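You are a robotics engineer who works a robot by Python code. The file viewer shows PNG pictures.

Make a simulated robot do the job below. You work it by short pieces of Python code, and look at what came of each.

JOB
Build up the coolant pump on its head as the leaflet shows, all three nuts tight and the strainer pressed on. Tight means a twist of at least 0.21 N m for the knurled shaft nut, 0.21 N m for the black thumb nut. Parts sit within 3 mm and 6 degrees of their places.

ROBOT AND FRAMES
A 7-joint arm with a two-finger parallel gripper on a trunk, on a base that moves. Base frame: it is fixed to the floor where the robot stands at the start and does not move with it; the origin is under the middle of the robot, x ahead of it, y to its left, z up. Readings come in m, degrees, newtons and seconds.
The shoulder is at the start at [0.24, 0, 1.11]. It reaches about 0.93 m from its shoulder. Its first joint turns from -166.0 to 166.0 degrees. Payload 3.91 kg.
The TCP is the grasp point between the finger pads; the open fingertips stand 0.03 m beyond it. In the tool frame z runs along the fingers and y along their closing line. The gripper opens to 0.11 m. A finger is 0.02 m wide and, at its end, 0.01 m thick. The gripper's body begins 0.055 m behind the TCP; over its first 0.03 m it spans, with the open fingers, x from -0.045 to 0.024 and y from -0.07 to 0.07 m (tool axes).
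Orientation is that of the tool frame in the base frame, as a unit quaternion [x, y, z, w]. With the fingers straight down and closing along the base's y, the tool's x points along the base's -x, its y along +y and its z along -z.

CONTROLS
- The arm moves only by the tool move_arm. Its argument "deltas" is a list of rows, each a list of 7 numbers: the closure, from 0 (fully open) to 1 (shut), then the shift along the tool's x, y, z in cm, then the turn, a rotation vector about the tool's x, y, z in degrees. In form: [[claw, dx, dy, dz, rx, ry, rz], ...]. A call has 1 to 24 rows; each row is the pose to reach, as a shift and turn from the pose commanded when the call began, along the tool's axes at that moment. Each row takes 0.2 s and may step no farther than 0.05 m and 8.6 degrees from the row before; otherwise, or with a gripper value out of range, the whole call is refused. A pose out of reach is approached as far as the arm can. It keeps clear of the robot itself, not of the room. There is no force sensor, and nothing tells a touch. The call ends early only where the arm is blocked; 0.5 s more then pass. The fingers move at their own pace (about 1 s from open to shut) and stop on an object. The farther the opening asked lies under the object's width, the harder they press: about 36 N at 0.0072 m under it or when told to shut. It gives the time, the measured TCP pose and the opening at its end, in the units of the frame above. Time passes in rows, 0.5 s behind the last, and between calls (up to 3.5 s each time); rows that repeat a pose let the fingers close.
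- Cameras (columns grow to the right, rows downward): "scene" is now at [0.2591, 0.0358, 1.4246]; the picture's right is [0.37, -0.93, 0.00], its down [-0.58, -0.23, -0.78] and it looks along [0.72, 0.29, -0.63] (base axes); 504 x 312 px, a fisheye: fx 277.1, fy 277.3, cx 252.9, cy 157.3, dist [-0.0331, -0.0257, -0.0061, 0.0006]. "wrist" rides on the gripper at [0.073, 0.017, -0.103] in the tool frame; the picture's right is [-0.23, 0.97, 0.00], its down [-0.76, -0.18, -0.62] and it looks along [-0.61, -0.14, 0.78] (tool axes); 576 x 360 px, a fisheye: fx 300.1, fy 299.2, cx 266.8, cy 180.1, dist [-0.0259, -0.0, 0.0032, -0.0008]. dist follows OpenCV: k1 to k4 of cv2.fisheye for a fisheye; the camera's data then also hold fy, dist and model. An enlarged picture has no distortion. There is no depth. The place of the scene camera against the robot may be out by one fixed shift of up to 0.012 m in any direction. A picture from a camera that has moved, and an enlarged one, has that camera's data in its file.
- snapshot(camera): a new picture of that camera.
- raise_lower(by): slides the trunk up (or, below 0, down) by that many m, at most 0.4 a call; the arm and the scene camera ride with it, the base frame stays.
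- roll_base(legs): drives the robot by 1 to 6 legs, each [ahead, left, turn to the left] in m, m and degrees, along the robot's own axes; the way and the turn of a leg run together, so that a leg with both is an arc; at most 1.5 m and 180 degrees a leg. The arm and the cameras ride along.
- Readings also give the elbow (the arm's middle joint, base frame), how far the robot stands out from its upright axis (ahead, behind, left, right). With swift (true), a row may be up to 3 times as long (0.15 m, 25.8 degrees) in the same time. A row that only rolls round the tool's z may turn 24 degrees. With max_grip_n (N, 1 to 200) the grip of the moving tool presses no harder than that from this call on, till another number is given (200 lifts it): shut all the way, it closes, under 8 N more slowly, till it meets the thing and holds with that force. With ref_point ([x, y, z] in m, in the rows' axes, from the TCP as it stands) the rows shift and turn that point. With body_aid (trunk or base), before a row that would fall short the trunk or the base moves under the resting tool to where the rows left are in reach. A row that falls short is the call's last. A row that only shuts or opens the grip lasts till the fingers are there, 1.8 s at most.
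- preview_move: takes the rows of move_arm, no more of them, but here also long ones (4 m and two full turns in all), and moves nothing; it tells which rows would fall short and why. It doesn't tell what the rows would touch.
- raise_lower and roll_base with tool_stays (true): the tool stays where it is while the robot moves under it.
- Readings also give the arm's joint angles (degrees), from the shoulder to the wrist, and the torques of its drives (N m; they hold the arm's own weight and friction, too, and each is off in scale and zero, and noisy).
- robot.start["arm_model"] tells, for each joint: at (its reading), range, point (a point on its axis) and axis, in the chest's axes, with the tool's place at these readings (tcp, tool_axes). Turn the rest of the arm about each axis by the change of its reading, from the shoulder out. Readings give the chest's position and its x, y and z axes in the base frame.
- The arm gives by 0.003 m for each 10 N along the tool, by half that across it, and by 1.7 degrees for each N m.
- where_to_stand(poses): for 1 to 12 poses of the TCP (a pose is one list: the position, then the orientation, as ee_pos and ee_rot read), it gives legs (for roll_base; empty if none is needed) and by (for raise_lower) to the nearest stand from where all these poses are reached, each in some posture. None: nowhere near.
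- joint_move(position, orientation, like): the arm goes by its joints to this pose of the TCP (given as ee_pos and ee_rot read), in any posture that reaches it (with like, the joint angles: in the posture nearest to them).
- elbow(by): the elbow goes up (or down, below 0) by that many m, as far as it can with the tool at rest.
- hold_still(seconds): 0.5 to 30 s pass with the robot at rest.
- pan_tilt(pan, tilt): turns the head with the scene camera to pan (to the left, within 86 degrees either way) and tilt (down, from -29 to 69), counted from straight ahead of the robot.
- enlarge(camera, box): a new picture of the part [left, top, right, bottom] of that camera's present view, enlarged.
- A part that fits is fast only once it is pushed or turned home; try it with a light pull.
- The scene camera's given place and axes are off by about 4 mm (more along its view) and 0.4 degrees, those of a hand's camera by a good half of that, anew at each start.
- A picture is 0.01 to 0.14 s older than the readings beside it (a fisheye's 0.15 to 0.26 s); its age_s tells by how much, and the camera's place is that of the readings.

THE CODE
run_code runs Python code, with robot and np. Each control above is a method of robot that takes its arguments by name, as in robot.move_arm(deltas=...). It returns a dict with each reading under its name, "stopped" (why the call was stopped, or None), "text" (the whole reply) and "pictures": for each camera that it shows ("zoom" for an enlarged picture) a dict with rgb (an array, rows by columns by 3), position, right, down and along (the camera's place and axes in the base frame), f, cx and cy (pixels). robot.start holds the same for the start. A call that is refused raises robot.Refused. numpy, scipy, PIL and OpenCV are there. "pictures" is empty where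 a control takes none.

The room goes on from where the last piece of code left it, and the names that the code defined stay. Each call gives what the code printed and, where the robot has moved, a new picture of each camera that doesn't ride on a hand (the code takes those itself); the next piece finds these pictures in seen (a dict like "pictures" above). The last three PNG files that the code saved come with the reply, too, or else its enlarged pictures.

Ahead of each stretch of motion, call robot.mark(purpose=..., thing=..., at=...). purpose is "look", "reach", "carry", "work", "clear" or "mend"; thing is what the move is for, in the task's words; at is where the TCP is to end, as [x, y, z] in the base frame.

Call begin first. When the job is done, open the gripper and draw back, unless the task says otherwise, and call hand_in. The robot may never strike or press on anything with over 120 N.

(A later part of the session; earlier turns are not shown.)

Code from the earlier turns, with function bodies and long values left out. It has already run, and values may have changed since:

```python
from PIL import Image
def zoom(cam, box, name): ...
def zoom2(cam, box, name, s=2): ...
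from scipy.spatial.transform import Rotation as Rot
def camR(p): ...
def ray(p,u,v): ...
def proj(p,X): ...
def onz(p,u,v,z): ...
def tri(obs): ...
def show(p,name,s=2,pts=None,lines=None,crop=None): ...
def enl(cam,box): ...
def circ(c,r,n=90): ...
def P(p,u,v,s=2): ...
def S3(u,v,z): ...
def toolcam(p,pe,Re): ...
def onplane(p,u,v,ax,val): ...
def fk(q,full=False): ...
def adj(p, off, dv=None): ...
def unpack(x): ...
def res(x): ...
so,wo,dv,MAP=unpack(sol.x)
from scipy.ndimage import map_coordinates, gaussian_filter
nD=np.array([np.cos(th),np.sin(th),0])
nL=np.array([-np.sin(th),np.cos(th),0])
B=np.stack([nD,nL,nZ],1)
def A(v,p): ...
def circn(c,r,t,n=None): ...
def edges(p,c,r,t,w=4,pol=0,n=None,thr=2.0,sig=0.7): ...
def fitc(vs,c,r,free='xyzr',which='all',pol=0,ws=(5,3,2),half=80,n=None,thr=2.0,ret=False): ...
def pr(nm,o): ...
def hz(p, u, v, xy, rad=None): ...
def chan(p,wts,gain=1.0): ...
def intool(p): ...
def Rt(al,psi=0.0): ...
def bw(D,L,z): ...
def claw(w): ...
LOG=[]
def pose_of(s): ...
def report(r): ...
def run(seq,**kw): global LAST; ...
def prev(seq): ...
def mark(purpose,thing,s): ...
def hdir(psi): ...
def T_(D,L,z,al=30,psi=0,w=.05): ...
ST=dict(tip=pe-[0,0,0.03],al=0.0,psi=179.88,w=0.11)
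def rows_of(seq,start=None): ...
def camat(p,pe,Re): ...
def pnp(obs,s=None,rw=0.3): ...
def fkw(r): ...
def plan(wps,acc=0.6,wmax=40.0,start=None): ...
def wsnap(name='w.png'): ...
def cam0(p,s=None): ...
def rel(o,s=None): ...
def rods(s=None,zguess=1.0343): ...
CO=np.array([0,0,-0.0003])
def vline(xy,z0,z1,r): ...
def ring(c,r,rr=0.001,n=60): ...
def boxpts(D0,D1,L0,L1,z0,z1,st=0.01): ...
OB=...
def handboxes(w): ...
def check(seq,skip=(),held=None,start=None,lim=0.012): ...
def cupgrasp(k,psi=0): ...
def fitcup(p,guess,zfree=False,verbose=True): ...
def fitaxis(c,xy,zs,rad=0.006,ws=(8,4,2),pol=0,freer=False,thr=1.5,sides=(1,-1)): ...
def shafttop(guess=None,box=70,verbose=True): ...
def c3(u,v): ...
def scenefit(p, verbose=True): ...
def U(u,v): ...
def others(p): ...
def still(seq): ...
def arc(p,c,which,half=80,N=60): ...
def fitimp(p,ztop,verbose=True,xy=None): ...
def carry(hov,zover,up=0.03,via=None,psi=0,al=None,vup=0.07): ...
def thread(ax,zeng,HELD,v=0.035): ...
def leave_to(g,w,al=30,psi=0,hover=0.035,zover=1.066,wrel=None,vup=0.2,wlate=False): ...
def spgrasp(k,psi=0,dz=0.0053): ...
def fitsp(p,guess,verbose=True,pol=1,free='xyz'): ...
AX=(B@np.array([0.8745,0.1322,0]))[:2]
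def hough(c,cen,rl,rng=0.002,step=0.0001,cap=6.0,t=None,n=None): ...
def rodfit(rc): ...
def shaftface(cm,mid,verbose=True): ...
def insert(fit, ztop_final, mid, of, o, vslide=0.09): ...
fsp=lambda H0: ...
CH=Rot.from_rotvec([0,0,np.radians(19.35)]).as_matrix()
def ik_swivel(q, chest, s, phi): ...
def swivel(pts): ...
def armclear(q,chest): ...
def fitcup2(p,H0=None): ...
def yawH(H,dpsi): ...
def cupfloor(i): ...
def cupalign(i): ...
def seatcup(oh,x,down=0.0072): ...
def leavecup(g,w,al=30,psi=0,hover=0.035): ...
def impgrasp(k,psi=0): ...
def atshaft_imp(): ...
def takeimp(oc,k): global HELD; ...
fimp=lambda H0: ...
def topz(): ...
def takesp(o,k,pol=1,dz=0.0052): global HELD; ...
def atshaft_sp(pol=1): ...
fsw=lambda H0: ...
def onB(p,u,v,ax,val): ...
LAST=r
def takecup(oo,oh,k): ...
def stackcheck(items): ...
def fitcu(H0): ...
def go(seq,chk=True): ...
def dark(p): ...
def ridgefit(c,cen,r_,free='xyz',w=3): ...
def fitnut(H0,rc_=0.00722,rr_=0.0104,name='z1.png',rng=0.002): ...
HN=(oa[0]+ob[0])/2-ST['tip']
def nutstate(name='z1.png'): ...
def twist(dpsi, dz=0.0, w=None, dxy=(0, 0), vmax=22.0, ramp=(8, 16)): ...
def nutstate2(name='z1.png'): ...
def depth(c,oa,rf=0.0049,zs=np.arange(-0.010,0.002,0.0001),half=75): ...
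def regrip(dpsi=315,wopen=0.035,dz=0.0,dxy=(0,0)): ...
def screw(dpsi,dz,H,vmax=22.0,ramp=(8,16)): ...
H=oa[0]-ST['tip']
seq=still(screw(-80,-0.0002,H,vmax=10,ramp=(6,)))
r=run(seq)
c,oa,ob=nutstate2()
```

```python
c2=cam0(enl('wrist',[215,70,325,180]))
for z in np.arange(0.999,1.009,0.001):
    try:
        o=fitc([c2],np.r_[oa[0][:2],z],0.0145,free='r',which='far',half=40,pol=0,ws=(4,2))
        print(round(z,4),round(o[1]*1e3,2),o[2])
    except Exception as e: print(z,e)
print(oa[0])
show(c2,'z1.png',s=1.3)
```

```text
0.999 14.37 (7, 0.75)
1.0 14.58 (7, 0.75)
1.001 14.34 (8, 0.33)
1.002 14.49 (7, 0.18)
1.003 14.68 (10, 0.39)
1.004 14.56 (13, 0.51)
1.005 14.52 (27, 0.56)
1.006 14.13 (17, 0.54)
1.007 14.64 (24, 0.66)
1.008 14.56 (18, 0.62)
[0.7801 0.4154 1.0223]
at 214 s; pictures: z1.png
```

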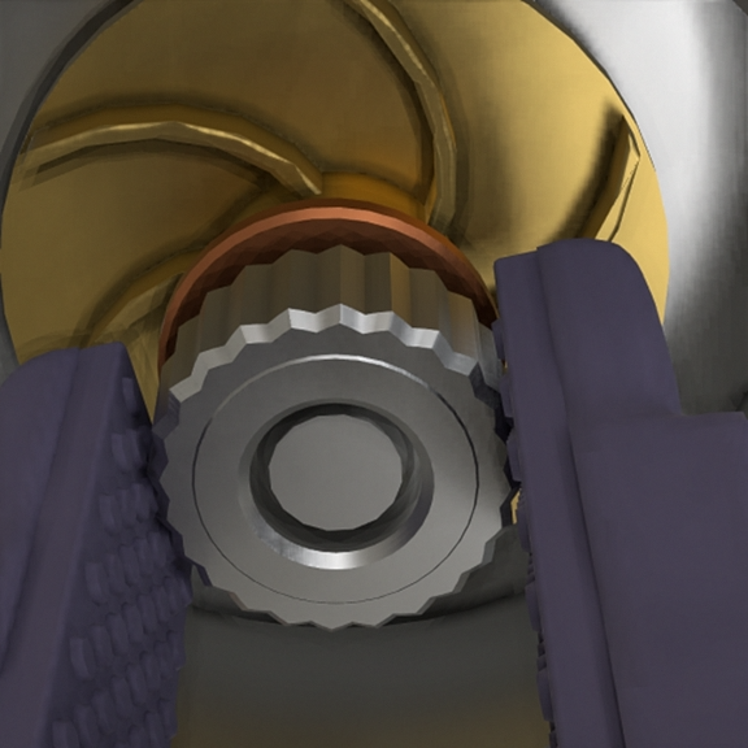

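```python
cc=chan(c2,[1,-1,0])
L_=[]
for z in (1.002,1.004,1.006):
    o=fitc([cc],np.r_[oa[0][:2],z],0.014,free='z',which='near',half=55,pol=-1,ws=(12,6,3,2)); print(o[0][2],o[2],'below nut top %.1f'%((oa[0][2]-o[0][2])*1e3))
    o2=fitc([cc],o[0],0.014,free='xyz',which='near',half=80,pol=-1,ws=(4,2)); print(o2[0],o2[2])
show(c2,'z1.png',s=1.3,lines=[proj(c2,circ(o[0],0.014)),proj(c2,circ(oa[0]-[0,0,.0162],0.014))])
```

```text
1.0041900327180167 (23, 0.48) below nut top 18.1
[0.7805 0.4133 1.0092] (41, 0.19)
1.0041791628317036 (22, 0.46) below nut top 18.1
[0.7805 0.4133 1.0092] (41, 0.19)
1.0041791079813842 (22, 0.46) below nut top 18.1
[0.7805 0.4133 1.0092] (41, 0.19)
at 214 s; pictures: z1.png
```

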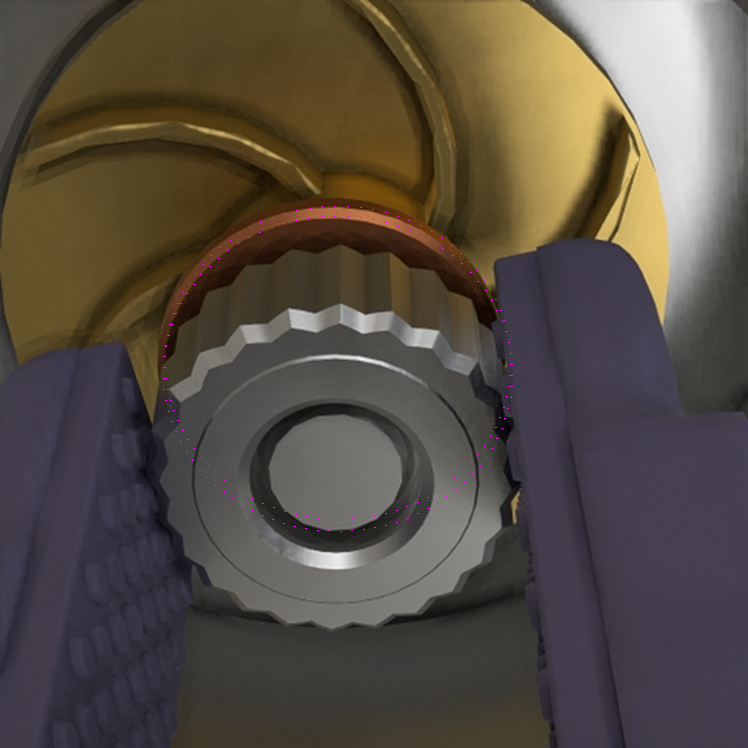

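```python
H=oa[0]-ST['tip']
seq=regrip(200-ST['psi'],dz=-0.0004,dxy=H[:2]*0.5)
mark('work','knurled shaft nut',seq[-1])
r=run(seq,max_grip_n=20)
c,oa,ob=nutstate2('z0.png'); c_before=c
H=oa[0]-ST['tip']
seq=still(screw(-120,-0.0005,H,vmax=15,ramp=(8,)))
r=run(seq)
c,oa,ob=nutstate2('z1.png'); depth(c,oa)
```

```text
t 218.8 stop None | meas-cmd DLz mm [-0.3  0.3 -1.2] rot [ 0.12 -0.23  0.38] open 27.1 tip [0.8739 0.1307 1.0122]
   q [68.5, 99.8, -74.6, 117.1, -74.1, 98.8, -149.2] tau [1.97, 13.9, 9.82, -2.85, -0.61, 0.48, 0.1] elbow [ 0.6264 -0.1254  1.1784] chest z 1.1113
   TEXT ["joints allow a turn about the tool's z of: [140.0, -20.0]"]
nut: chamfer [0.65 0.14 9.61] (118, 0.1) ring [0.62 0.13 9.52] (89, 0.09)
t 221.1 stop None | meas-cmd DLz mm [-1.2  0.1 -1. ] rot [-0.06  0.1  -0.01] open 27.1 tip [0.8748 0.1314 1.0117]
   q [70.5, 109.5, -79.9, 116.8, -68.2, 89.8, -32.1] tau [0.37, 14.07, 9.44, -4.54, -0.76, -0.31, 0.18] elbow [ 0.6088 -0.1153  1.2334] chest z 1.1081
   TEXT ["joints allow a turn about the tool's z of: [70.0, -140.0]"]
nut: chamfer [-0.25 -0.6   9.59] (120, 0.05) ring [-0.23 -0.57  9.54] (120, 0.11)
rod end under nut top by 1.1 mm 133.9
at 221 s; pictures: scene, z0.png, z1.png
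```

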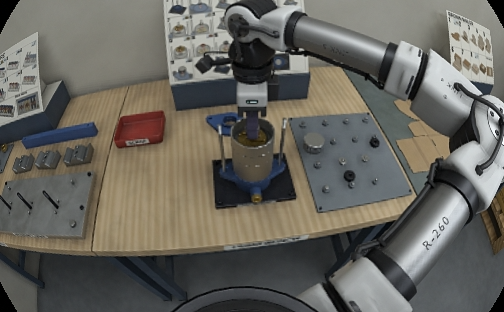

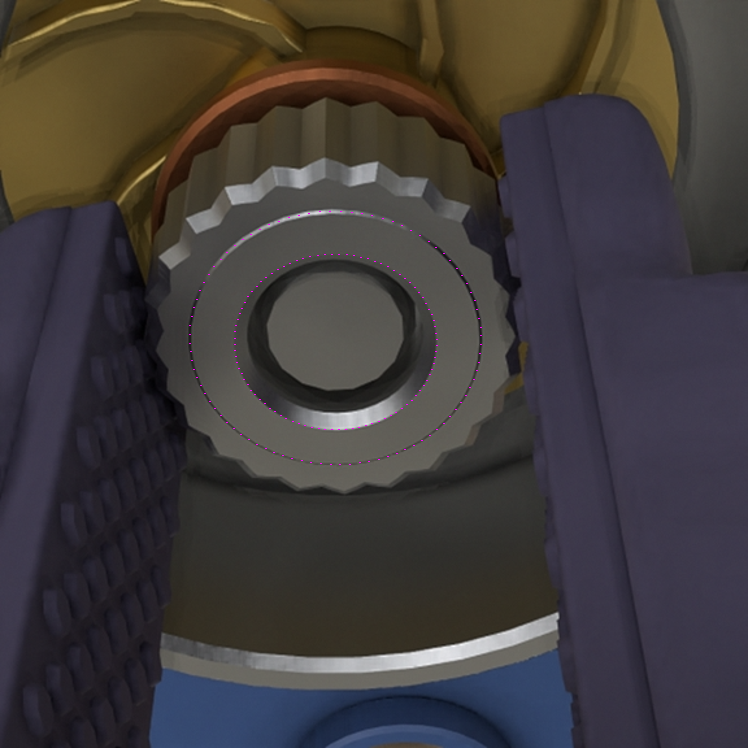

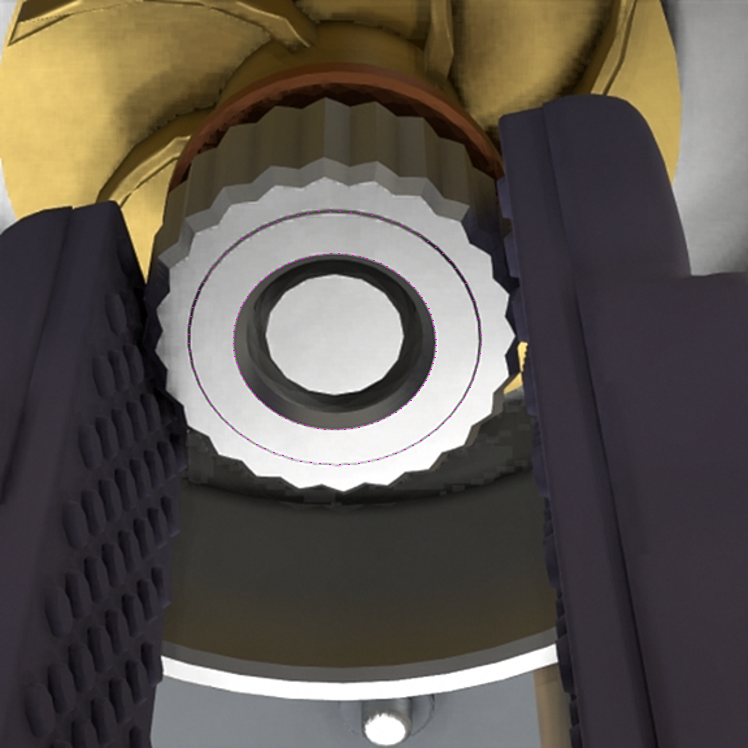

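```python
H=oa[0]-ST['tip']
seq=still(screw(-100,-0.0004,H,vmax=14,ramp=(8,)))
r=run(seq)
c,oa,ob=nutstate2('z0.png'); depth(c,oa)
if r['joint torques'][6]<0.3:
    H=oa[0]-ST['tip']
    seq=still(screw(-95,-0.0003,H,vmax=14,ramp=(8,)))
    r=run(seq)
    c,oa,ob=nutstate2('z1.png'); depth(c,oa)
```

```text
t 223.1 stop None | meas-cmd DLz mm [ 0.3  1.2 -0.4] rot [ 0.11 -0.04  0.04] open 27.1 tip [0.8751 0.1305 1.0113]
   q [70.4, 109.2, -79.6, 116.5, -68.2, 90.2, 67.7] tau [1.0, 13.55, 9.77, -4.62, -0.62, 0.53, 0.23] elbow [ 0.6083 -0.1133  1.227 ] chest z 1.1067
   TEXT ["joints allow a turn about the tool's z of: [70.0, -240.0]"]
nut: chamfer [-1.87  0.73  9.61] (120, 0.06) ring [-1.84  0.71  9.55] (120, 0.1)
rod end under nut top by 0.7 mm 106.1
t 225.4 stop None | meas-cmd DLz mm [ 0.7 -0.5 -0.7] rot [0.11 0.04 0.23] open 26.4 tip [0.8723 0.1294 1.011 ]
   q [71.4, 111.1, -80.7, 117.0, -67.1, 88.2, 161.7] tau [-0.52, 13.46, 9.47, -3.77, -0.32, -0.29, 0.16] elbow [ 0.6022 -0.1112  1.2402] chest z 1.1079
   TEXT ["joints allow a turn about the tool's z of: [10.0, -340.0]"]
nut: chamfer [-0.29  0.25  9.98] (34, 0.54) ring [-0.34 -0.08 10.17] (23, 0.38)
rod end under nut top by -1.9 mm 2.8
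at 225 s; pictures: scene, z0.png, z1.png
```

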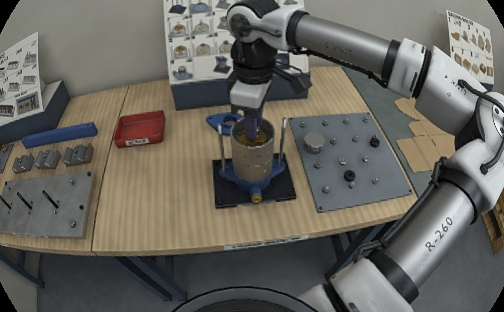

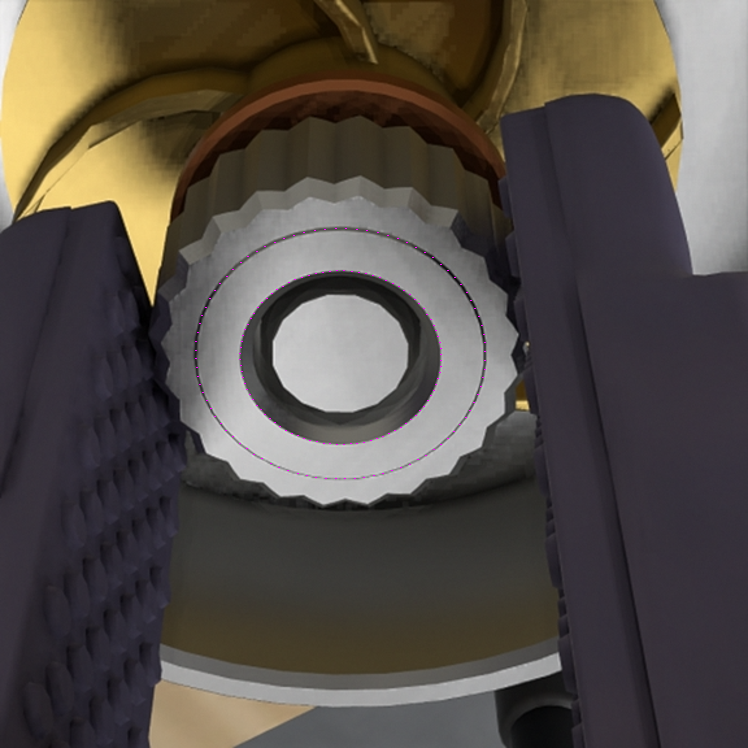

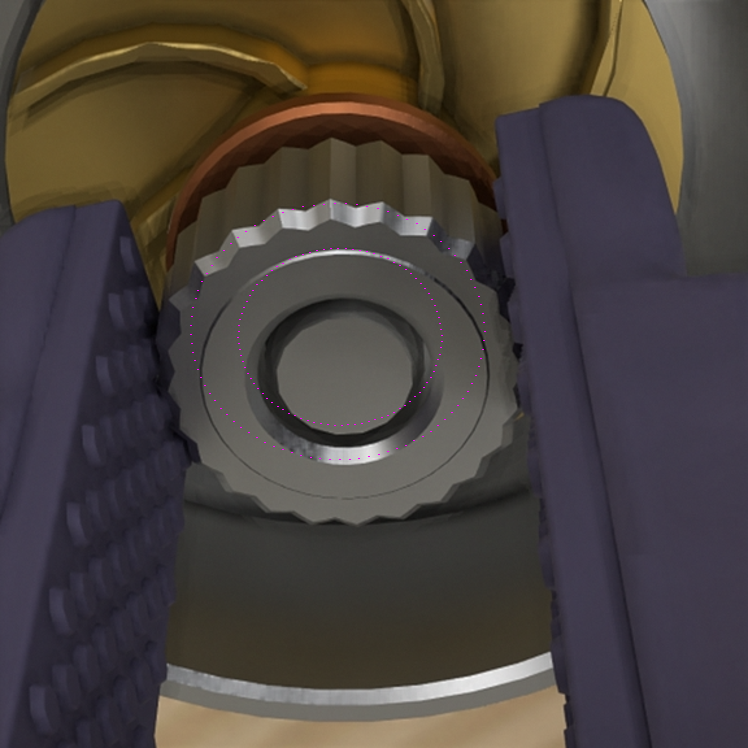

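```python
c,oa,ob=fitnut(np.r_[0,0,0.0096],0.00729,0.0105,'z1.png',rng=0.004); depth(c,oa)
c3=cam0(enl('wrist',[235,115,305,185]))
oa3=fitc([c3],oa[0],0.00729,free='xyz',pol=0,ws=(3,2)); print(rel(oa3),oa3[2]); depth(c3,oa3)
show(c3,'z2.png',s=1.3)
print(LAST['text'])
```

```text
nut: chamfer [1.78 3.42 9.59] (94, 0.09) ring [1.69 3.32 9.67] (93, 0.07)
rod end under nut top by 0.5 mm 57.1
[1.73 3.35 9.67] (88, 0.1)
rod end under nut top by 0.5 mm 60.7
clock: 225.4
ee_pos: [0.7799, 0.4129, 1.0403]
ee_rot: [-0.674, 0.739, 0.001, 0.0]
opening: 0.0264
joint angles: [71.4, 111.1, -80.7, 117.0, -67.1, 88.2, 161.7]
joint torques: [-0.52, 13.46, 9.47, -3.77, -0.32, -0.29, 0.16]
elbow: [0.6048, 0.0962, 1.2402]
joints allow a turn about the tool's z of: [10.0, -340.0]
trunk travel left (down, up): [-0.623, 0.06]
robot x, y, heading: [0.1464, 0.2568, 19.4]
stands out: [0.71, 0.34, 0.34, 0.381]
chest position: [0.2793, 0.3043, 1.1079]
chest axes: [[0.9434, 0.3317, 0.0001], [-0.3317, 0.9434, 0.0], [-0.0001, -0.0001, 1.0]]
head pan, tilt: [-8.0, 50.1]
at 225 s; pictures: z1.png, z2.png
```

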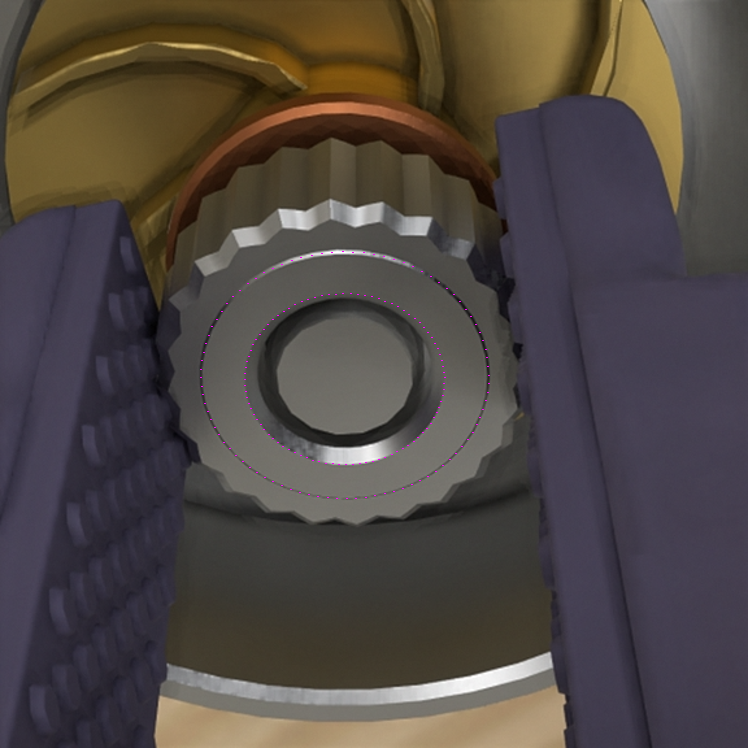

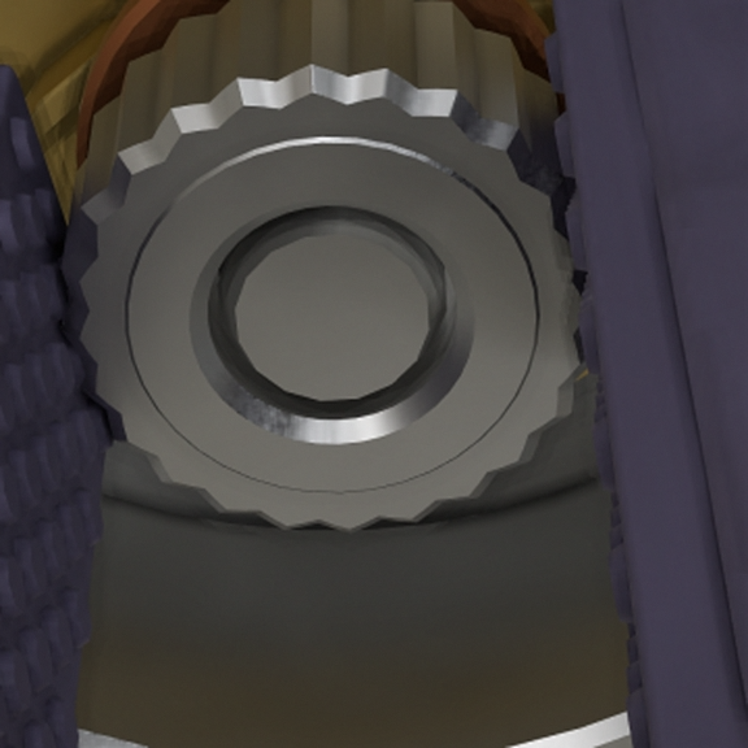

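```python
tg=bw(0.8746,0.1308,ST['tip'][2])
st=dict(ST); seq=[dict(ST,w=0.038)]
ST['w']=0.038; tw=twist(160,0,vmax=23.5,ramp=(12,)); ST.update(st)
for i,s in enumerate(tw): s['tip']=st['tip']+(tg-st['tip'])*min(1,(i+1)/3)
seq+=tw+[dict(tw[-1],w=0.0)]
mark('work','knurled shaft nut',seq[-1])
r=run(seq,max_grip_n=200)
c,oa,ob=fitnut(np.r_[0,0,0.0096],0.00729,0.0105,'z0.png',rng=0.003); depth(c,oa); cA,oA=c,oa
H=oa[0]-ST['tip']
seq=screw(-30,0,H,vmax=7,ramp=(4,))
r=run(seq)
c,oa,ob=fitnut(np.r_[0,0,0.0096],0.00729,0.0105,'z1.png',rng=0.003); depth(c,oa); cB,oB=c,oa
```

```text
t 228.5 stop None | meas-cmd DLz mm [-0.6  0.2 -0.2] rot [0.15 0.39 0.02] open 26.9 tip [0.8746 0.1308 1.011 ]
   q [68.9, 102.3, -75.6, 116.5, -72.1, 97.0, 5.2] tau [0.57, 14.72, 9.46, -3.74, -1.12, -0.06, 0.23] elbow [ 0.6195 -0.1208  1.1935] chest z 1.1062
   TEXT ["joints allow a turn about the tool's z of: [120.0, -180.0]"]
nut: chamfer [-0.48 -0.3   9.56] (120, 0.09) ring [-0.46 -0.29  9.49] (120, 0.13)
rod end under nut top by 0.4 mm 93.1
t 230.1 stop None | meas-cmd DLz mm [-0.2  0.7 -0.2] rot [0.24 0.22 0.67] open 26.9 tip [0.8747 0.1305 1.011 ]
   q [69.7, 105.9, -77.7, 116.5, -70.0, 93.4, 33.3] tau [1.86, 14.71, 9.26, -4.09, -0.88, 0.08, 0.4] elbow [ 0.6152 -0.1169  1.2146] chest z 1.1062
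   TEXT ["joints allow a turn about the tool's z of: [90.0, -210.0]"]
nut: chamfer [-0.74 -0.02  9.58] (120, 0.08) ring [-0.74 -0.02  9.48] (120, 0.12)
rod end under nut top by 0.5 mm 81.5
at 230 s; pictures: scene, z0.png, z1.png
```

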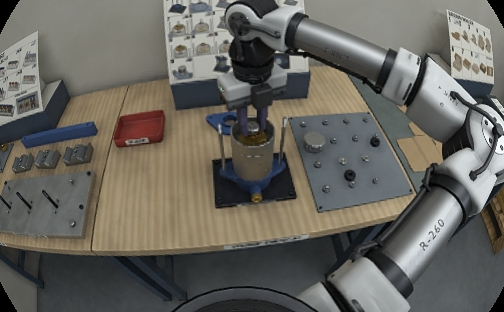

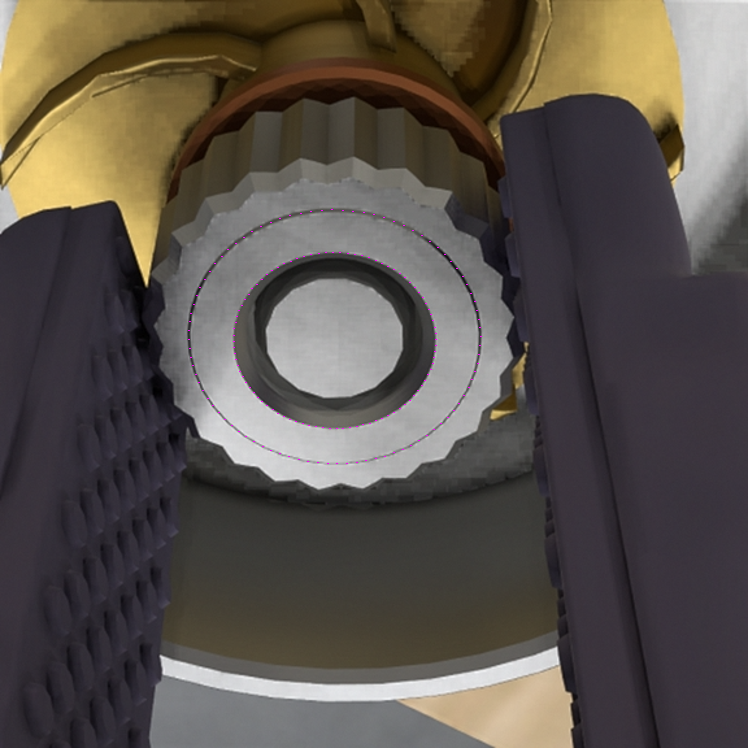

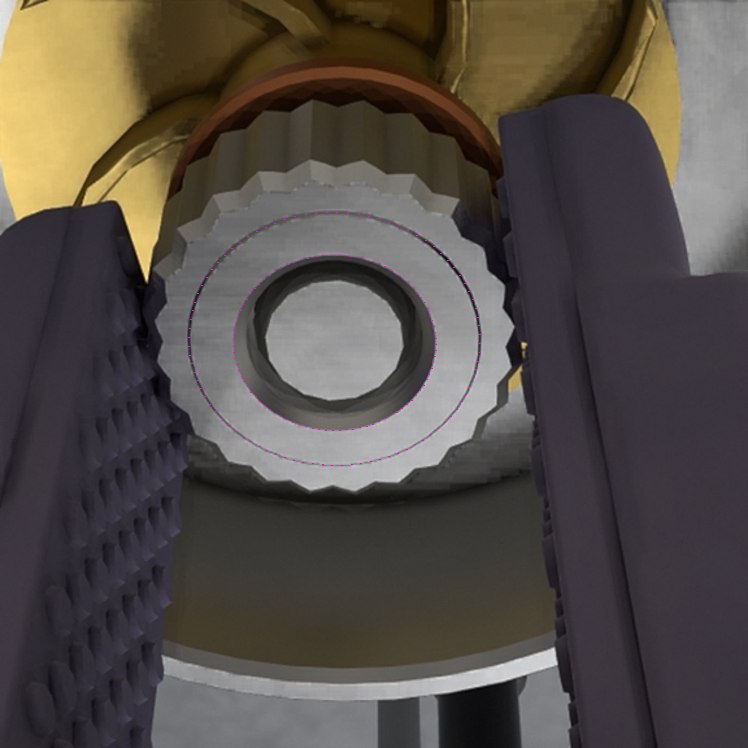

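```python
for i in range(3):
    s=robot.snapshot(camera='wrist'); print(s['text'][:600] if i==0 else '', s.get('joint torques'))
print([ (round(s['psi']), r['joint torques'][6]) for s,r in LOG[-40:] if 'joint torques' in r])
t7=np.array([r['joint torques'][6] for s,r in LOG[:-1] if 'joint torques' in r and abs(s['al'])<1]); print(t7.mean(),t7.std(),len(t7))
```

```text
taken None
 None
 None
[(-55, 0.11), (0, 0.11), (0, 0.19), (0, 0.1), (0, 0.15), (4, 0.14), (4, 0.16), (4, 0.03), (0, 0.07), (0, 0.21), (0, 0.13), (0, 0.12), (0, 0.1), (0, 0.08), (0, 0.13), (0, 0.06), (0, 0.2), (0, 0.13), (0, 0.17), (0, 0.16), (0, 0.12), (0, 0.12), (100, 0.2), (100, 0.13), (200, 0.14), (200, 0.15), (200, 0.1), (-115, 0.19), (200, 0.11), (-30, 0.19), (-115, 0.17), (85, 0.1), (-15, 0.22), (-95, 0.15), (200, 0.1), (80, 0.18), (-20, 0.23), (-115, 0.16), (45, 0.23), (15, 0.4)]
0.16176470588235292 0.04341798138175514 17
at 230 s; pictures: none, as the robot has not moved
```

```python
def polar(c,cen,r0,r1,nr=14,nt=720,dz=0):
    im=c['rgb'].astype(float).mean(2); t=np.linspace(0,2*np.pi,nt,endpoint=False)
    P=[]
    for r_ in np.linspace(r0,r1,nr):
        q=proj(c,circn(np.array(cen)+[0,0,dz],r_,t)); P.append(map_coordinates(im,[q[:,1],q[:,0]],order=1))
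    return np.array(P)
from scipy.ndimage import gaussian_filter1d
def rotbetween(c1,o1,c2,o2,r0=0.0077,r1=0.0100,span=60):
    A_=polar(c1,o1,r0,r1); B_=polar(c2,o2,r0,r1)
    f=lambda P:(lambda Q:Q-Q.mean(1,keepdims=True))(gaussian_filter1d(P,1.5,axis=1,mode='wrap')-gaussian_filter1d(P,12,axis=1,mode='wrap'))
    A_,B_=f(A_),f(B_); sh=np.arange(-2*span,2*span+1); sc=np.array([np.sum(np.roll(A_,k,1)*B_) for k in sh])/np.sqrt((A_**2).sum()*(B_**2).sum())
    j=np.argsort(-sc); out=[]
    for k in j:
        if all(abs(sh[k]-o[0]*2)>6 for o in out): out.append((sh[k]/2,round(float(sc[k]),2)))
        if len(out)==4: break
    return out
print('top face',rotbetween(cA,oA[0],cB,oB[0]))
print('outer',rotbetween(cA,oA[0],cB,oB[0],0.0108,0.0120))
print('rod end',rotbetween(cA,oA[0]-[0,0,.0005],cB,oB[0]-[0,0,.0005],0.001,0.0042))
print('teeth',rotbetween(cA,oA[0]-[0,0,.001],cB,oB[0]-[0,0,.001],0.0128,0.0138))
def rect(c,cen,half=0.016,n=500):
    g=np.linspace(-half,half,n); X,Y=np.meshgrid(g,g); P=np.array(cen)+(-Y.ravel())[:,None]*nD+(-X.ravel())[:,None]*nL
    q=proj(c,P); return np.stack([map_coordinates(c['rgb'][...,k].astype(float),[q[:,1],q[:,0]],order=1).reshape(n,n) for k in range(3)],-1)
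im=np.concatenate([rect(cA,oA[0]),rect(cB,oB[0])],1); Image.fromarray(np.clip((im-90)*2.2,0,255).astype(np.uint8)).save('z1.png')
```

```text
top face [(np.float64(-10.5), 0.13), (np.float64(55.0), 0.1), (np.float64(-24.0), 0.09), (np.float64(31.0), 0.08)]
outer [(np.float64(-23.5), 0.23), (np.float64(-13.5), 0.16), (np.float64(-20.0), 0.15), (np.float64(-27.0), 0.15)]
rod end [(np.float64(-28.0), 0.15), (np.float64(-6.0), 0.08), (np.float64(-55.0), 0.06), (np.float64(46.5), 0.05)]
teeth [(np.float64(-32.5), 0.9), (np.float64(-18.0), 0.8), (np.float64(-47.0), 0.71), (np.float64(-3.5), 0.62)]
at 230 s; pictures: z1.png
```

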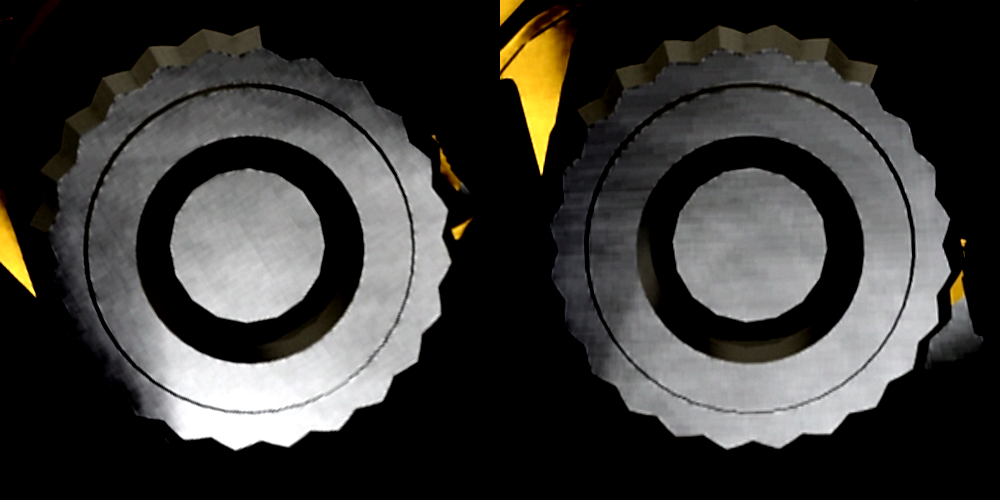

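```python
ims=[rect(cc_,np.r_[o_[:2],o_[2]-0.026],half=0.04,n=400) for cc_,o_ in((c2,np.array([0.7801,0.4154,1.0223])),(cA,oA[0]),(cB,oB[0]))]
Image.fromarray(np.clip(np.concatenate(ims,1)*1.3,0,255).astype(np.uint8)).save('z1.png')
```

```text
at 230 s; pictures: z1.png
```

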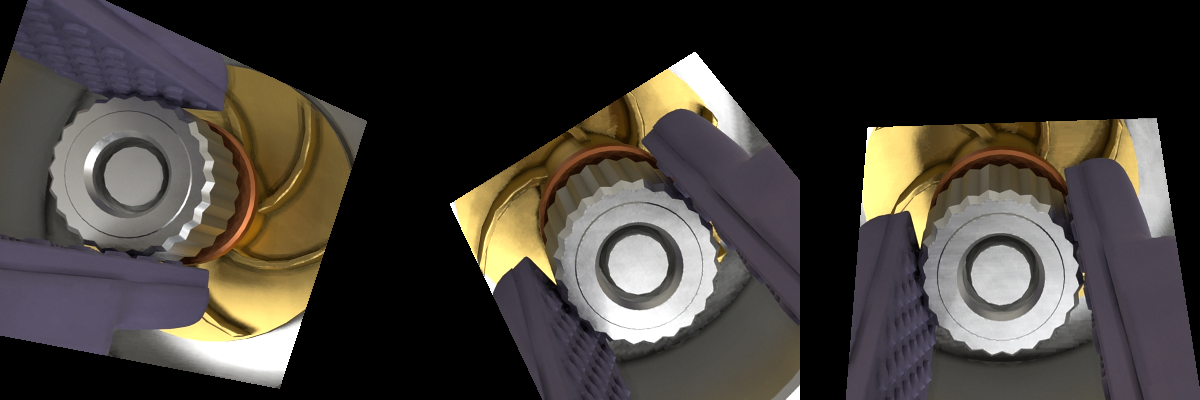

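```python
H=oa[0]-ST['tip']
seq=screw(-22,0,H*0.6,vmax=6,ramp=(4,))
r=run(seq)
c,oa,ob=fitnut(np.r_[0,0,0.0096],0.00729,0.0105,'z1.png',rng=0.003); depth(c,oa); cC,oC=c,oa
print('teeth',rotbetween(cB,oB[0]-[0,0,.001],cC,oC[0]-[0,0,.001],0.0128,0.0138))
mid,_=rodfit(rods()); print('nut top in map',oa[0][2]-(mid[2]-1.0343))
```

```text
t 231.4 stop None | meas-cmd DLz mm [-0.6  0.6 -0.2] rot [0.25 0.06 0.47] open 26.8 tip [0.8747 0.1304 1.011 ]
   q [70.6, 108.9, -79.3, 116.7, -68.2, 90.4, 54.5] tau [1.32, 14.29, 8.81, -5.14, -1.06, 0.19, 0.54] elbow [ 0.6101 -0.1163  1.2258] chest z 1.1062
   TEXT ["joints allow a turn about the tool's z of: [70.0, -230.0]"]
nut: chamfer [-0.75  0.3   9.64] (120, 0.08) ring [-0.72  0.28  9.59] (120, 0.14)
rod end under nut top by 0.4 mm 93.2
teeth [(np.float64(-14.5), 0.89), (np.float64(-29.0), 0.89), (np.float64(0.0), 0.67), (np.float64(-43.5), 0.67)]
rods: mid [0.8739 0.1306 1.0351] yaw -1.98 [(120, 0.36), (92, 0.55)]
nut top in map 1.0198057983716438
at 231 s; pictures: scene, z1.png
```

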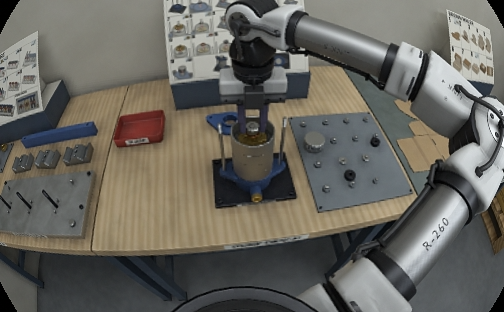

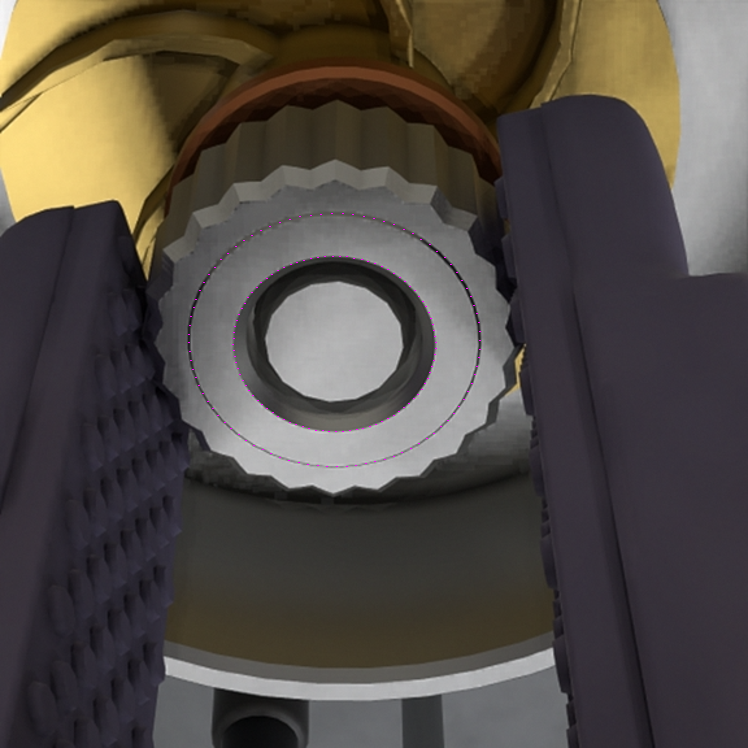

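```python
q=np.array(LAST['joint angles']); ch=np.array(LAST['chest position'])
print((B.T@(ch+fk(q,True)[2]@CH.T).T).T.round(3))
for k in('stand','board','stack','tray'): 
    X=(B.T@OB[k][:,:3].T).T; print(k,X.min(0).round(3),X.max(0).round(3),OB[k][:,3].max())
p=enl('scene',[195,100,285,150]); show(p,'z1.png',s=1)
p=enl('scene',[160,0,320,100]); show(p,'z2.png',s=1.3)
import os; print([f for f in os.listdir('.') if f.endswith('png')])
```

```text
[[ 0.464  0.194  1.206]
 [ 0.464  0.194  1.106]
 [ 0.497  0.098  1.141]
 [ 0.608 -0.114  1.229]
 [ 0.71  -0.051  1.243]
 [ 0.874  0.131  1.246]
 [ 0.874  0.131  1.176]]
stand [ 1.176 -0.094  0.84 ] [1.36  0.337 0.939] 0.0
board [ 1.177 -0.094  0.94 ] [1.334 0.34  1.202] 0.002
stack [0.831 0.089 1.006] [0.918 0.176 1.006] 0.001
tray [1.04  0.362 0.84 ] [1.155 0.515 0.872] 0.0
['s.png', 'w.png', 'z0.png', 'z3.png', 'z1.png', 'z2.png']
at 231 s; pictures: z1.png, z2.png
```

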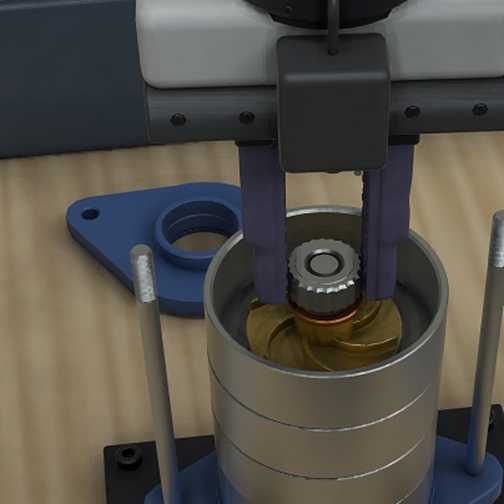

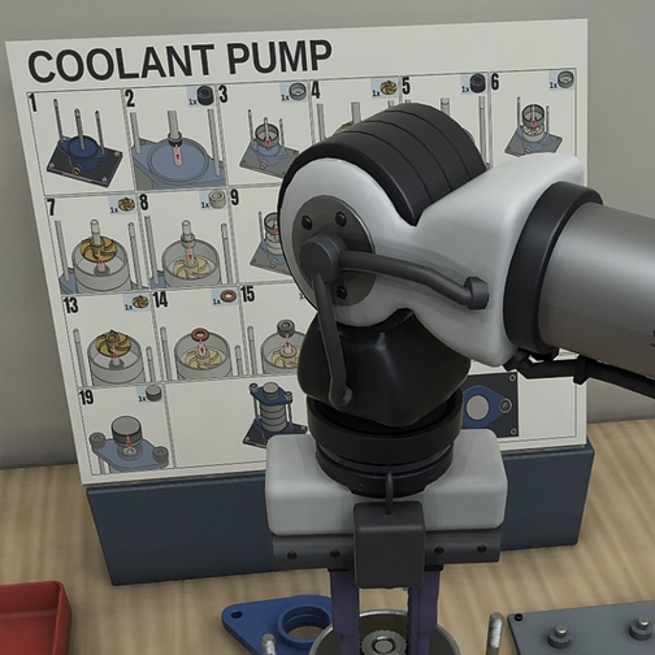

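```python
gC=np.r_[((MAP['hL']+MAP['hR'])/2*0.5+MAP['boss']*0.5)[:2],0.8525]
rel_=[dict(ST,w=0.038)]
t0=ST['tip']
wps=[dict(tip=np.r_[t0[:2],1.055],r=0.022,v=0.15),dict(tip=np.r_[(t0+0.75*(gC-t0))[:2],1.04],psi=-22,w=0.062,r=0.09),dict(tip=gC+[0,0,0.07],psi=-27,r=0.03),dict(tip=gC+[0,0,0.035],v=0.07)]
seqC=still(plan(wps,start=rel_[-1]))
check(rel_+seqC+[dict(seqC[-1],tip=gC)],lim=0.04)
print(len(seqC),robot.preview_move(deltas=rows_of(rel_+seqC))['text'])
q=np.array(LAST['joint angles']); ch=np.array(LAST['chest position']); ph=swivel(fk(q,True)[2]); print('swivel',ph)
for phi in(0,10,ph,30):
    for s in(seqC[-1],dict(seqC[-1],tip=gC)):
        qq=ik_swivel(q,ch,s,phi); print(round(phi),armclear(qq,ch),qq.round(0))
```

```text
clear(mm,row): {'shaft/tip': (-6.0, 1), 'shaft/finger': (16.0, 1), 'rodL/tip': (25.4, 4), 'rodL/finger': (27.7, 1), 'rodR/tip': (27.2, 4), 'rodR/finger': (25.0, 1), 'stack/tip': (11.4, 1), 'stack/finger': (31.6, 1), 'board/cam': (30.1, 14), 'stand/cam': (39.4, 14)}
12 every row is in reach
swivel 11.166005540268939
0 (np.float64(0.089), array([ 0.762, -0.01 ,  1.114])) [ 40.  91. -89.  75. -89.  91.  62.]
0 (np.float64(0.066), array([ 0.762, -0.01 ,  1.097])) [ 40.  89. -91.  75. -91.  89.  62.]
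10 (np.float64(0.11), array([ 0.761, -0.007,  1.148])) [ 40.  97. -97.  75. -81.  85.  62.]
10 (np.float64(0.087), array([ 0.763, -0.007,  1.13 ])) [ 39.  95. -99.  75. -83.  83.  62.]
11 (np.float64(0.112), array([ 0.761, -0.007,  1.151])) [ 39.  98. -98.  75. -80.  84.  62.]
11 (np.float64(0.089), array([ 0.763, -0.007,  1.134])) [  39.   95. -100.   75.  -82.   82.   62.]
30 (np.float64(0.148), array([0.761, 0.016, 1.21 ])) [  36.  109. -114.   75.  -65.   74.   58.]
30 (np.float64(0.124), array([0.766, 0.015, 1.193])) [  36.  106. -116.   75.  -66.   71.   59.]
at 231 s; pictures: scene
```

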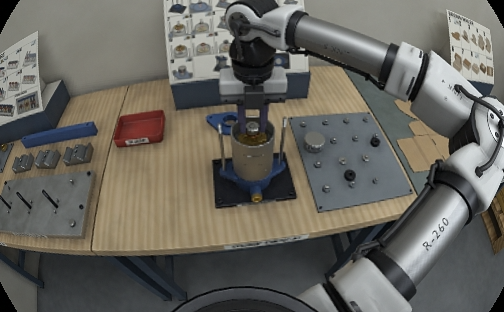

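```python
def simq(q,ch,seq,start,W=None):
    q=np.array(q,float); out=[]; full=[start]+list(seq); W=np.ones(7) if W is None else W
    p0,R0=pose_of(start); pp,RR=fk(q); off=p0-(ch+CH@pp)
    for i in range(1,len(full)):
        for f in np.linspace(0,1,5)[1:]:
            s={k:full[i-1][k]*(1-f)+full[i][k]*f for k in('tip','al','psi')}; p,R=pose_of(s)
            for it in range(2):
                pp,RR=fk(q); e=np.r_[p-off-(ch+CH@pp),Rot.from_matrix(R@(CH@RR).T).as_rotvec()]
                J=np.zeros((6,7))
                for j in range(7):
                    d=np.zeros(7); d[j]=0.01; p2,R2=fk(q+d); J[:,j]=np.r_[CH@(p2-pp),CH@Rot.from_matrix(R2@RR.T).as_rotvec()]/0.01
                q=q+W*(np.linalg.pinv(J*W)@e)
        out.append(q.copy())
    return out
for i in range(len(LOG)-34,len(LOG)):
    (s0,r0),(s1,r1)=LOG[i-1],LOG[i]
    if 'joint angles' not in r0: continue
    if np.linalg.norm(s1['tip']-s0['tip'])<0.05 and abs(s1['psi']-s0['psi'])<60: continue
    sq=[{k:s0[k]*(1-f)+s1[k]*f for k in('tip','al','psi')} for f in np.linspace(0,1,6)[1:]]
    qq=simq(r0['joint angles'],np.array(r0['chest position']),sq,s0)[-1]
    print(i,(B.T@s1['tip']).round(2),round(s1['al']),round(s1['psi']),'swivel from %.0f pred %.0f real %.0f'%(swivel(fk(np.array(r0['joint angles']),True)[2]),swivel(fk(qq,True)[2]),swivel(fk(np.array(r1['joint angles']),True)[2])),'chest dz %.3f'%(r1['chest position'][2]-r0['chest position'][2]))
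Q=simq(q,ch,seqC+[dict(seqC[-1],tip=gC)],ST)
print([(round(swivel(fk(x,True)[2])),float(armclear(x,ch)[0])) for x in Q])
```

```text
61 [0.87 0.13 1.  ] 32 0 swivel from 35 pred 73 real 1 chest dz -0.004
64 [ 1.04 -0.25  0.9 ] 30 0 swivel from 1 pred -9 real -14 chest dz 0.000
66 [0.88 0.13 1.04] 30 0 swivel from -14 pred -2 real 1 chest dz 0.005
70 [ 0.89 -0.04  0.88] 30 0 swivel from 2 pred -3 real -9 chest dz 0.000
72 [0.88 0.13 1.03] 30 0 swivel from -10 pred -5 real 1 chest dz 0.002
75 [ 0.8  -0.25  0.88] 0 100 swivel from 1 pred -3 real -1 chest dz -0.000
77 [0.87 0.13 1.03] 0 200 swivel from -1 pred -1 real 2 chest dz -0.000
80 [0.87 0.13 1.01] 0 -115 swivel from 2 pred 65 real 16 chest dz 0.000
81 [0.87 0.13 1.01] 0 200 swivel from 16 pred -19 real 0 chest dz 0.000
82 [0.88 0.13 1.01] 0 -30 swivel from 0 pred 42 real 11 chest dz -0.002
83 [0.87 0.13 1.01] 0 -115 swivel from 11 pred 27 real 13 chest dz 0.000
84 [0.87 0.13 1.01] 0 85 swivel from 13 pred -11 real 1 chest dz 0.002
85 [0.87 0.13 1.01] 0 -15 swivel from 1 pred 16 real 13 chest dz -0.001
86 [0.87 0.13 1.01] 0 -95 swivel from 13 pred 28 real 13 chest dz 0.000
87 [0.87 0.13 1.01] 0 200 swivel from 13 pred -18 real 1 chest dz 0.003
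88 [0.87 0.13 1.01] 0 80 swivel from 1 pred 19 real 12 chest dz -0.003
89 [0.88 0.13 1.01] 0 -20 swivel from 12 pred 31 real 12 chest dz -0.001
90 [0.87 0.13 1.01] 0 -115 swivel from 12 pred 30 real 14 chest dz 0.001
91 [0.87 0.13 1.01] 0 45 swivel from 14 pred -7 real 3 chest dz -0.002
[(11, 0.224), (11, 0.248), (12, 0.245), (13, 0.239), (13, 0.228), (13, 0.209), (13, 0.183), (13, 0.156), (13, 0.136), (13, 0.123), (13, 0.116), (13, 0.116), (13, 0.093)]
at 231 s; pictures: none, as the robot has not moved
```

```python
wps=[dict(tip=np.r_[t0[:2],1.055],r=0.022,v=0.15),dict(tip=np.r_[(t0+0.75*(gC-t0))[:2],1.04],psi=-22,w=0.062,r=0.09),dict(tip=gC+[0,0,0.10],psi=-27,r=0.03),dict(tip=gC+[0,0,0.07],v=0.09)]
seqC=still(plan(wps,start=rel_[-1]))
mark('clear','knurled shaft nut',dict(ST,tip=np.r_[t0[:2],1.055]))
r=run(rel_)
mark('reach','blue cover',dict(seqC[-1],tip=gC))
r=run(seqC)
q=np.array(r['joint angles']); ch=np.array(r['chest position']); ph=swivel(fk(q,True)[2]); print('swivel',ph,armclear(q,ch))
print(armclear(ik_swivel(q,ch,dict(ST,tip=gC),ph),ch))
cw=cam0(wsnap(None)); show(cw,'w.png',s=1.8,pts=[proj(cw,MAP[k]) for k in('hL','hR','boss')])
```

```text
t 232.2 stop None | meas-cmd DLz mm [-0.1 -0.7  0.3] rot [-0.11  0.03  0.02] open 37.7 tip [0.8747 0.1304 1.011 ]
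   q [70.4, 109.1, -79.5, 116.5, -68.3, 90.6, 54.7] tau [0.8, 12.53, 9.61, -3.14, -0.04, -0.17, 0.11] elbow [ 0.6073 -0.1148  1.2275] chest z 1.1062
   TEXT ["joints allow a turn about the tool's z of: [70.0, -230.0]"]
t 235.4 stop None | meas-cmd DLz mm [1.9 0.8 2.4] rot [-0.01  0.26  0.16] open 61.9 tip [1.0765 0.1684 0.9225]
   q [38.9, 102.2, -97.9, 74.0, -76.0, 86.1, 60.4] tau [0.35, 19.73, 9.18, -2.43, -0.12, -0.08, 0.19] elbow [ 0.7599 -0.0032  1.1762] chest z 1.1062
   TEXT ["joints allow a turn about the tool's z of: [110.0, -230.0]"]
swivel 13.610782313075251 (np.float64(0.143), array([ 0.76 , -0.001,  1.178]))
(np.float64(0.094), array([ 0.764, -0.005,  1.142]))
at 235 s; pictures: scene, w.png
```

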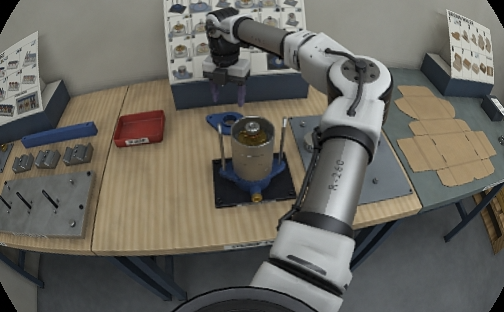

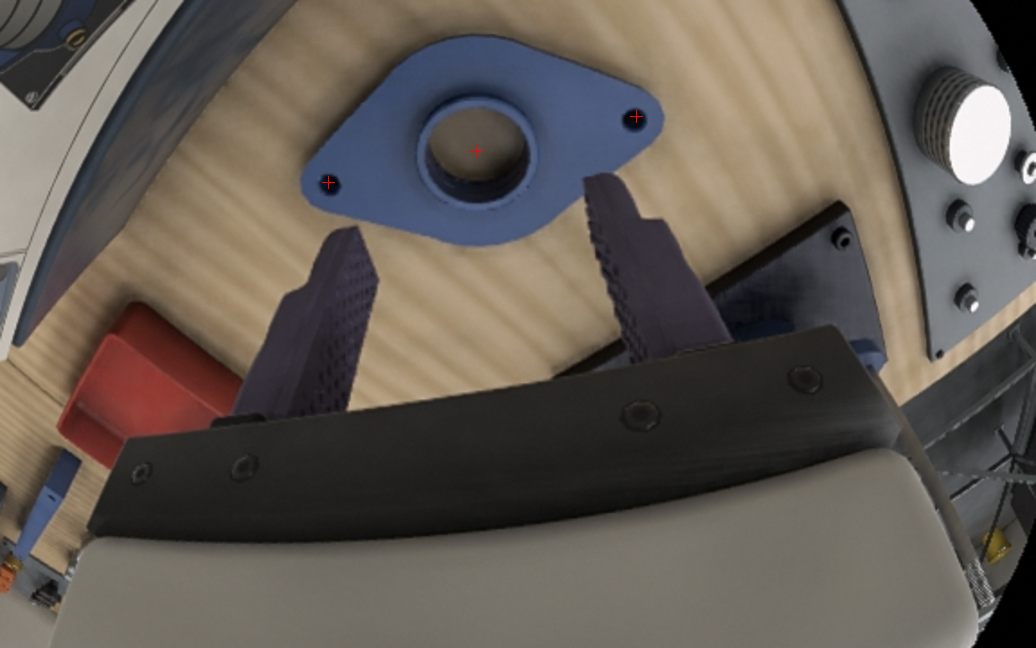

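```python
def coverfit(hl,hr,name='z1.png',rng=0.003,rh=0.0048,s=None):
    cw=cam0(wsnap(None),s); cs=[];o=[]
    for X in(hl,hr):
        u,v=proj(cw,X); c=cam0(enl('wrist',[u-24,v-24,u+24,v+24]),s); cs.append(c)
        g,sc=hough(c,X,[(rh,0)],rng=rng); o.append(fitc([c],g,rh,free='xyr',pol=0,ws=(4,2)))
    sep=np.linalg.norm(o[0][0]-o[1][0]); k=0.128/sep
    pts=[c['position']+(a[0]-c['position'])*k for c,a in zip(cs,o)]
    mid=(pts[0]+pts[1])/2; d=pts[0]-pts[1]
    print('holes: mid',B.T@mid,'yaw %.2f'%np.degrees(np.arctan2(-d@nD,d@nL)),'r',[round(a[1]*k*1e3,2) for a in o],[a[2] for a in o])
    if name:
        for i in(0,1): show(cs[i],'t%d.png'%i,s=0.9,lines=[proj(cs[i],circ(o[i][0],o[i][1]))])
        a,b=Image.open('t0.png'),Image.open('t1.png'); im=Image.new('RGB',(a.width+b.width,a.height)); im.paste(a,(0,0)); im.paste(b,(a.width,0)); im.save(name); os.remove('t0.png'); os.remove('t1.png')
    return mid,pts
midC,hp=coverfit(MAP['hL']+[0,0,-.002],MAP['hR']+[0,0,-.002])
cb=cam0(enl('wrist',[215,35,315,135])); show(cb,'z2.png',s=1.4,lines=[proj(cb,circ(midC+[0,0,0.008],r_)) for r_ in(0.018,0.022)])
```

```text
holes: mid [1.0748 0.1694 0.8491] yaw -26.86 r [np.float64(4.8), np.float64(4.83)] [(69, 0.36), (61, 0.41)]
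at 235 s; pictures: z1.png, z2.png
```

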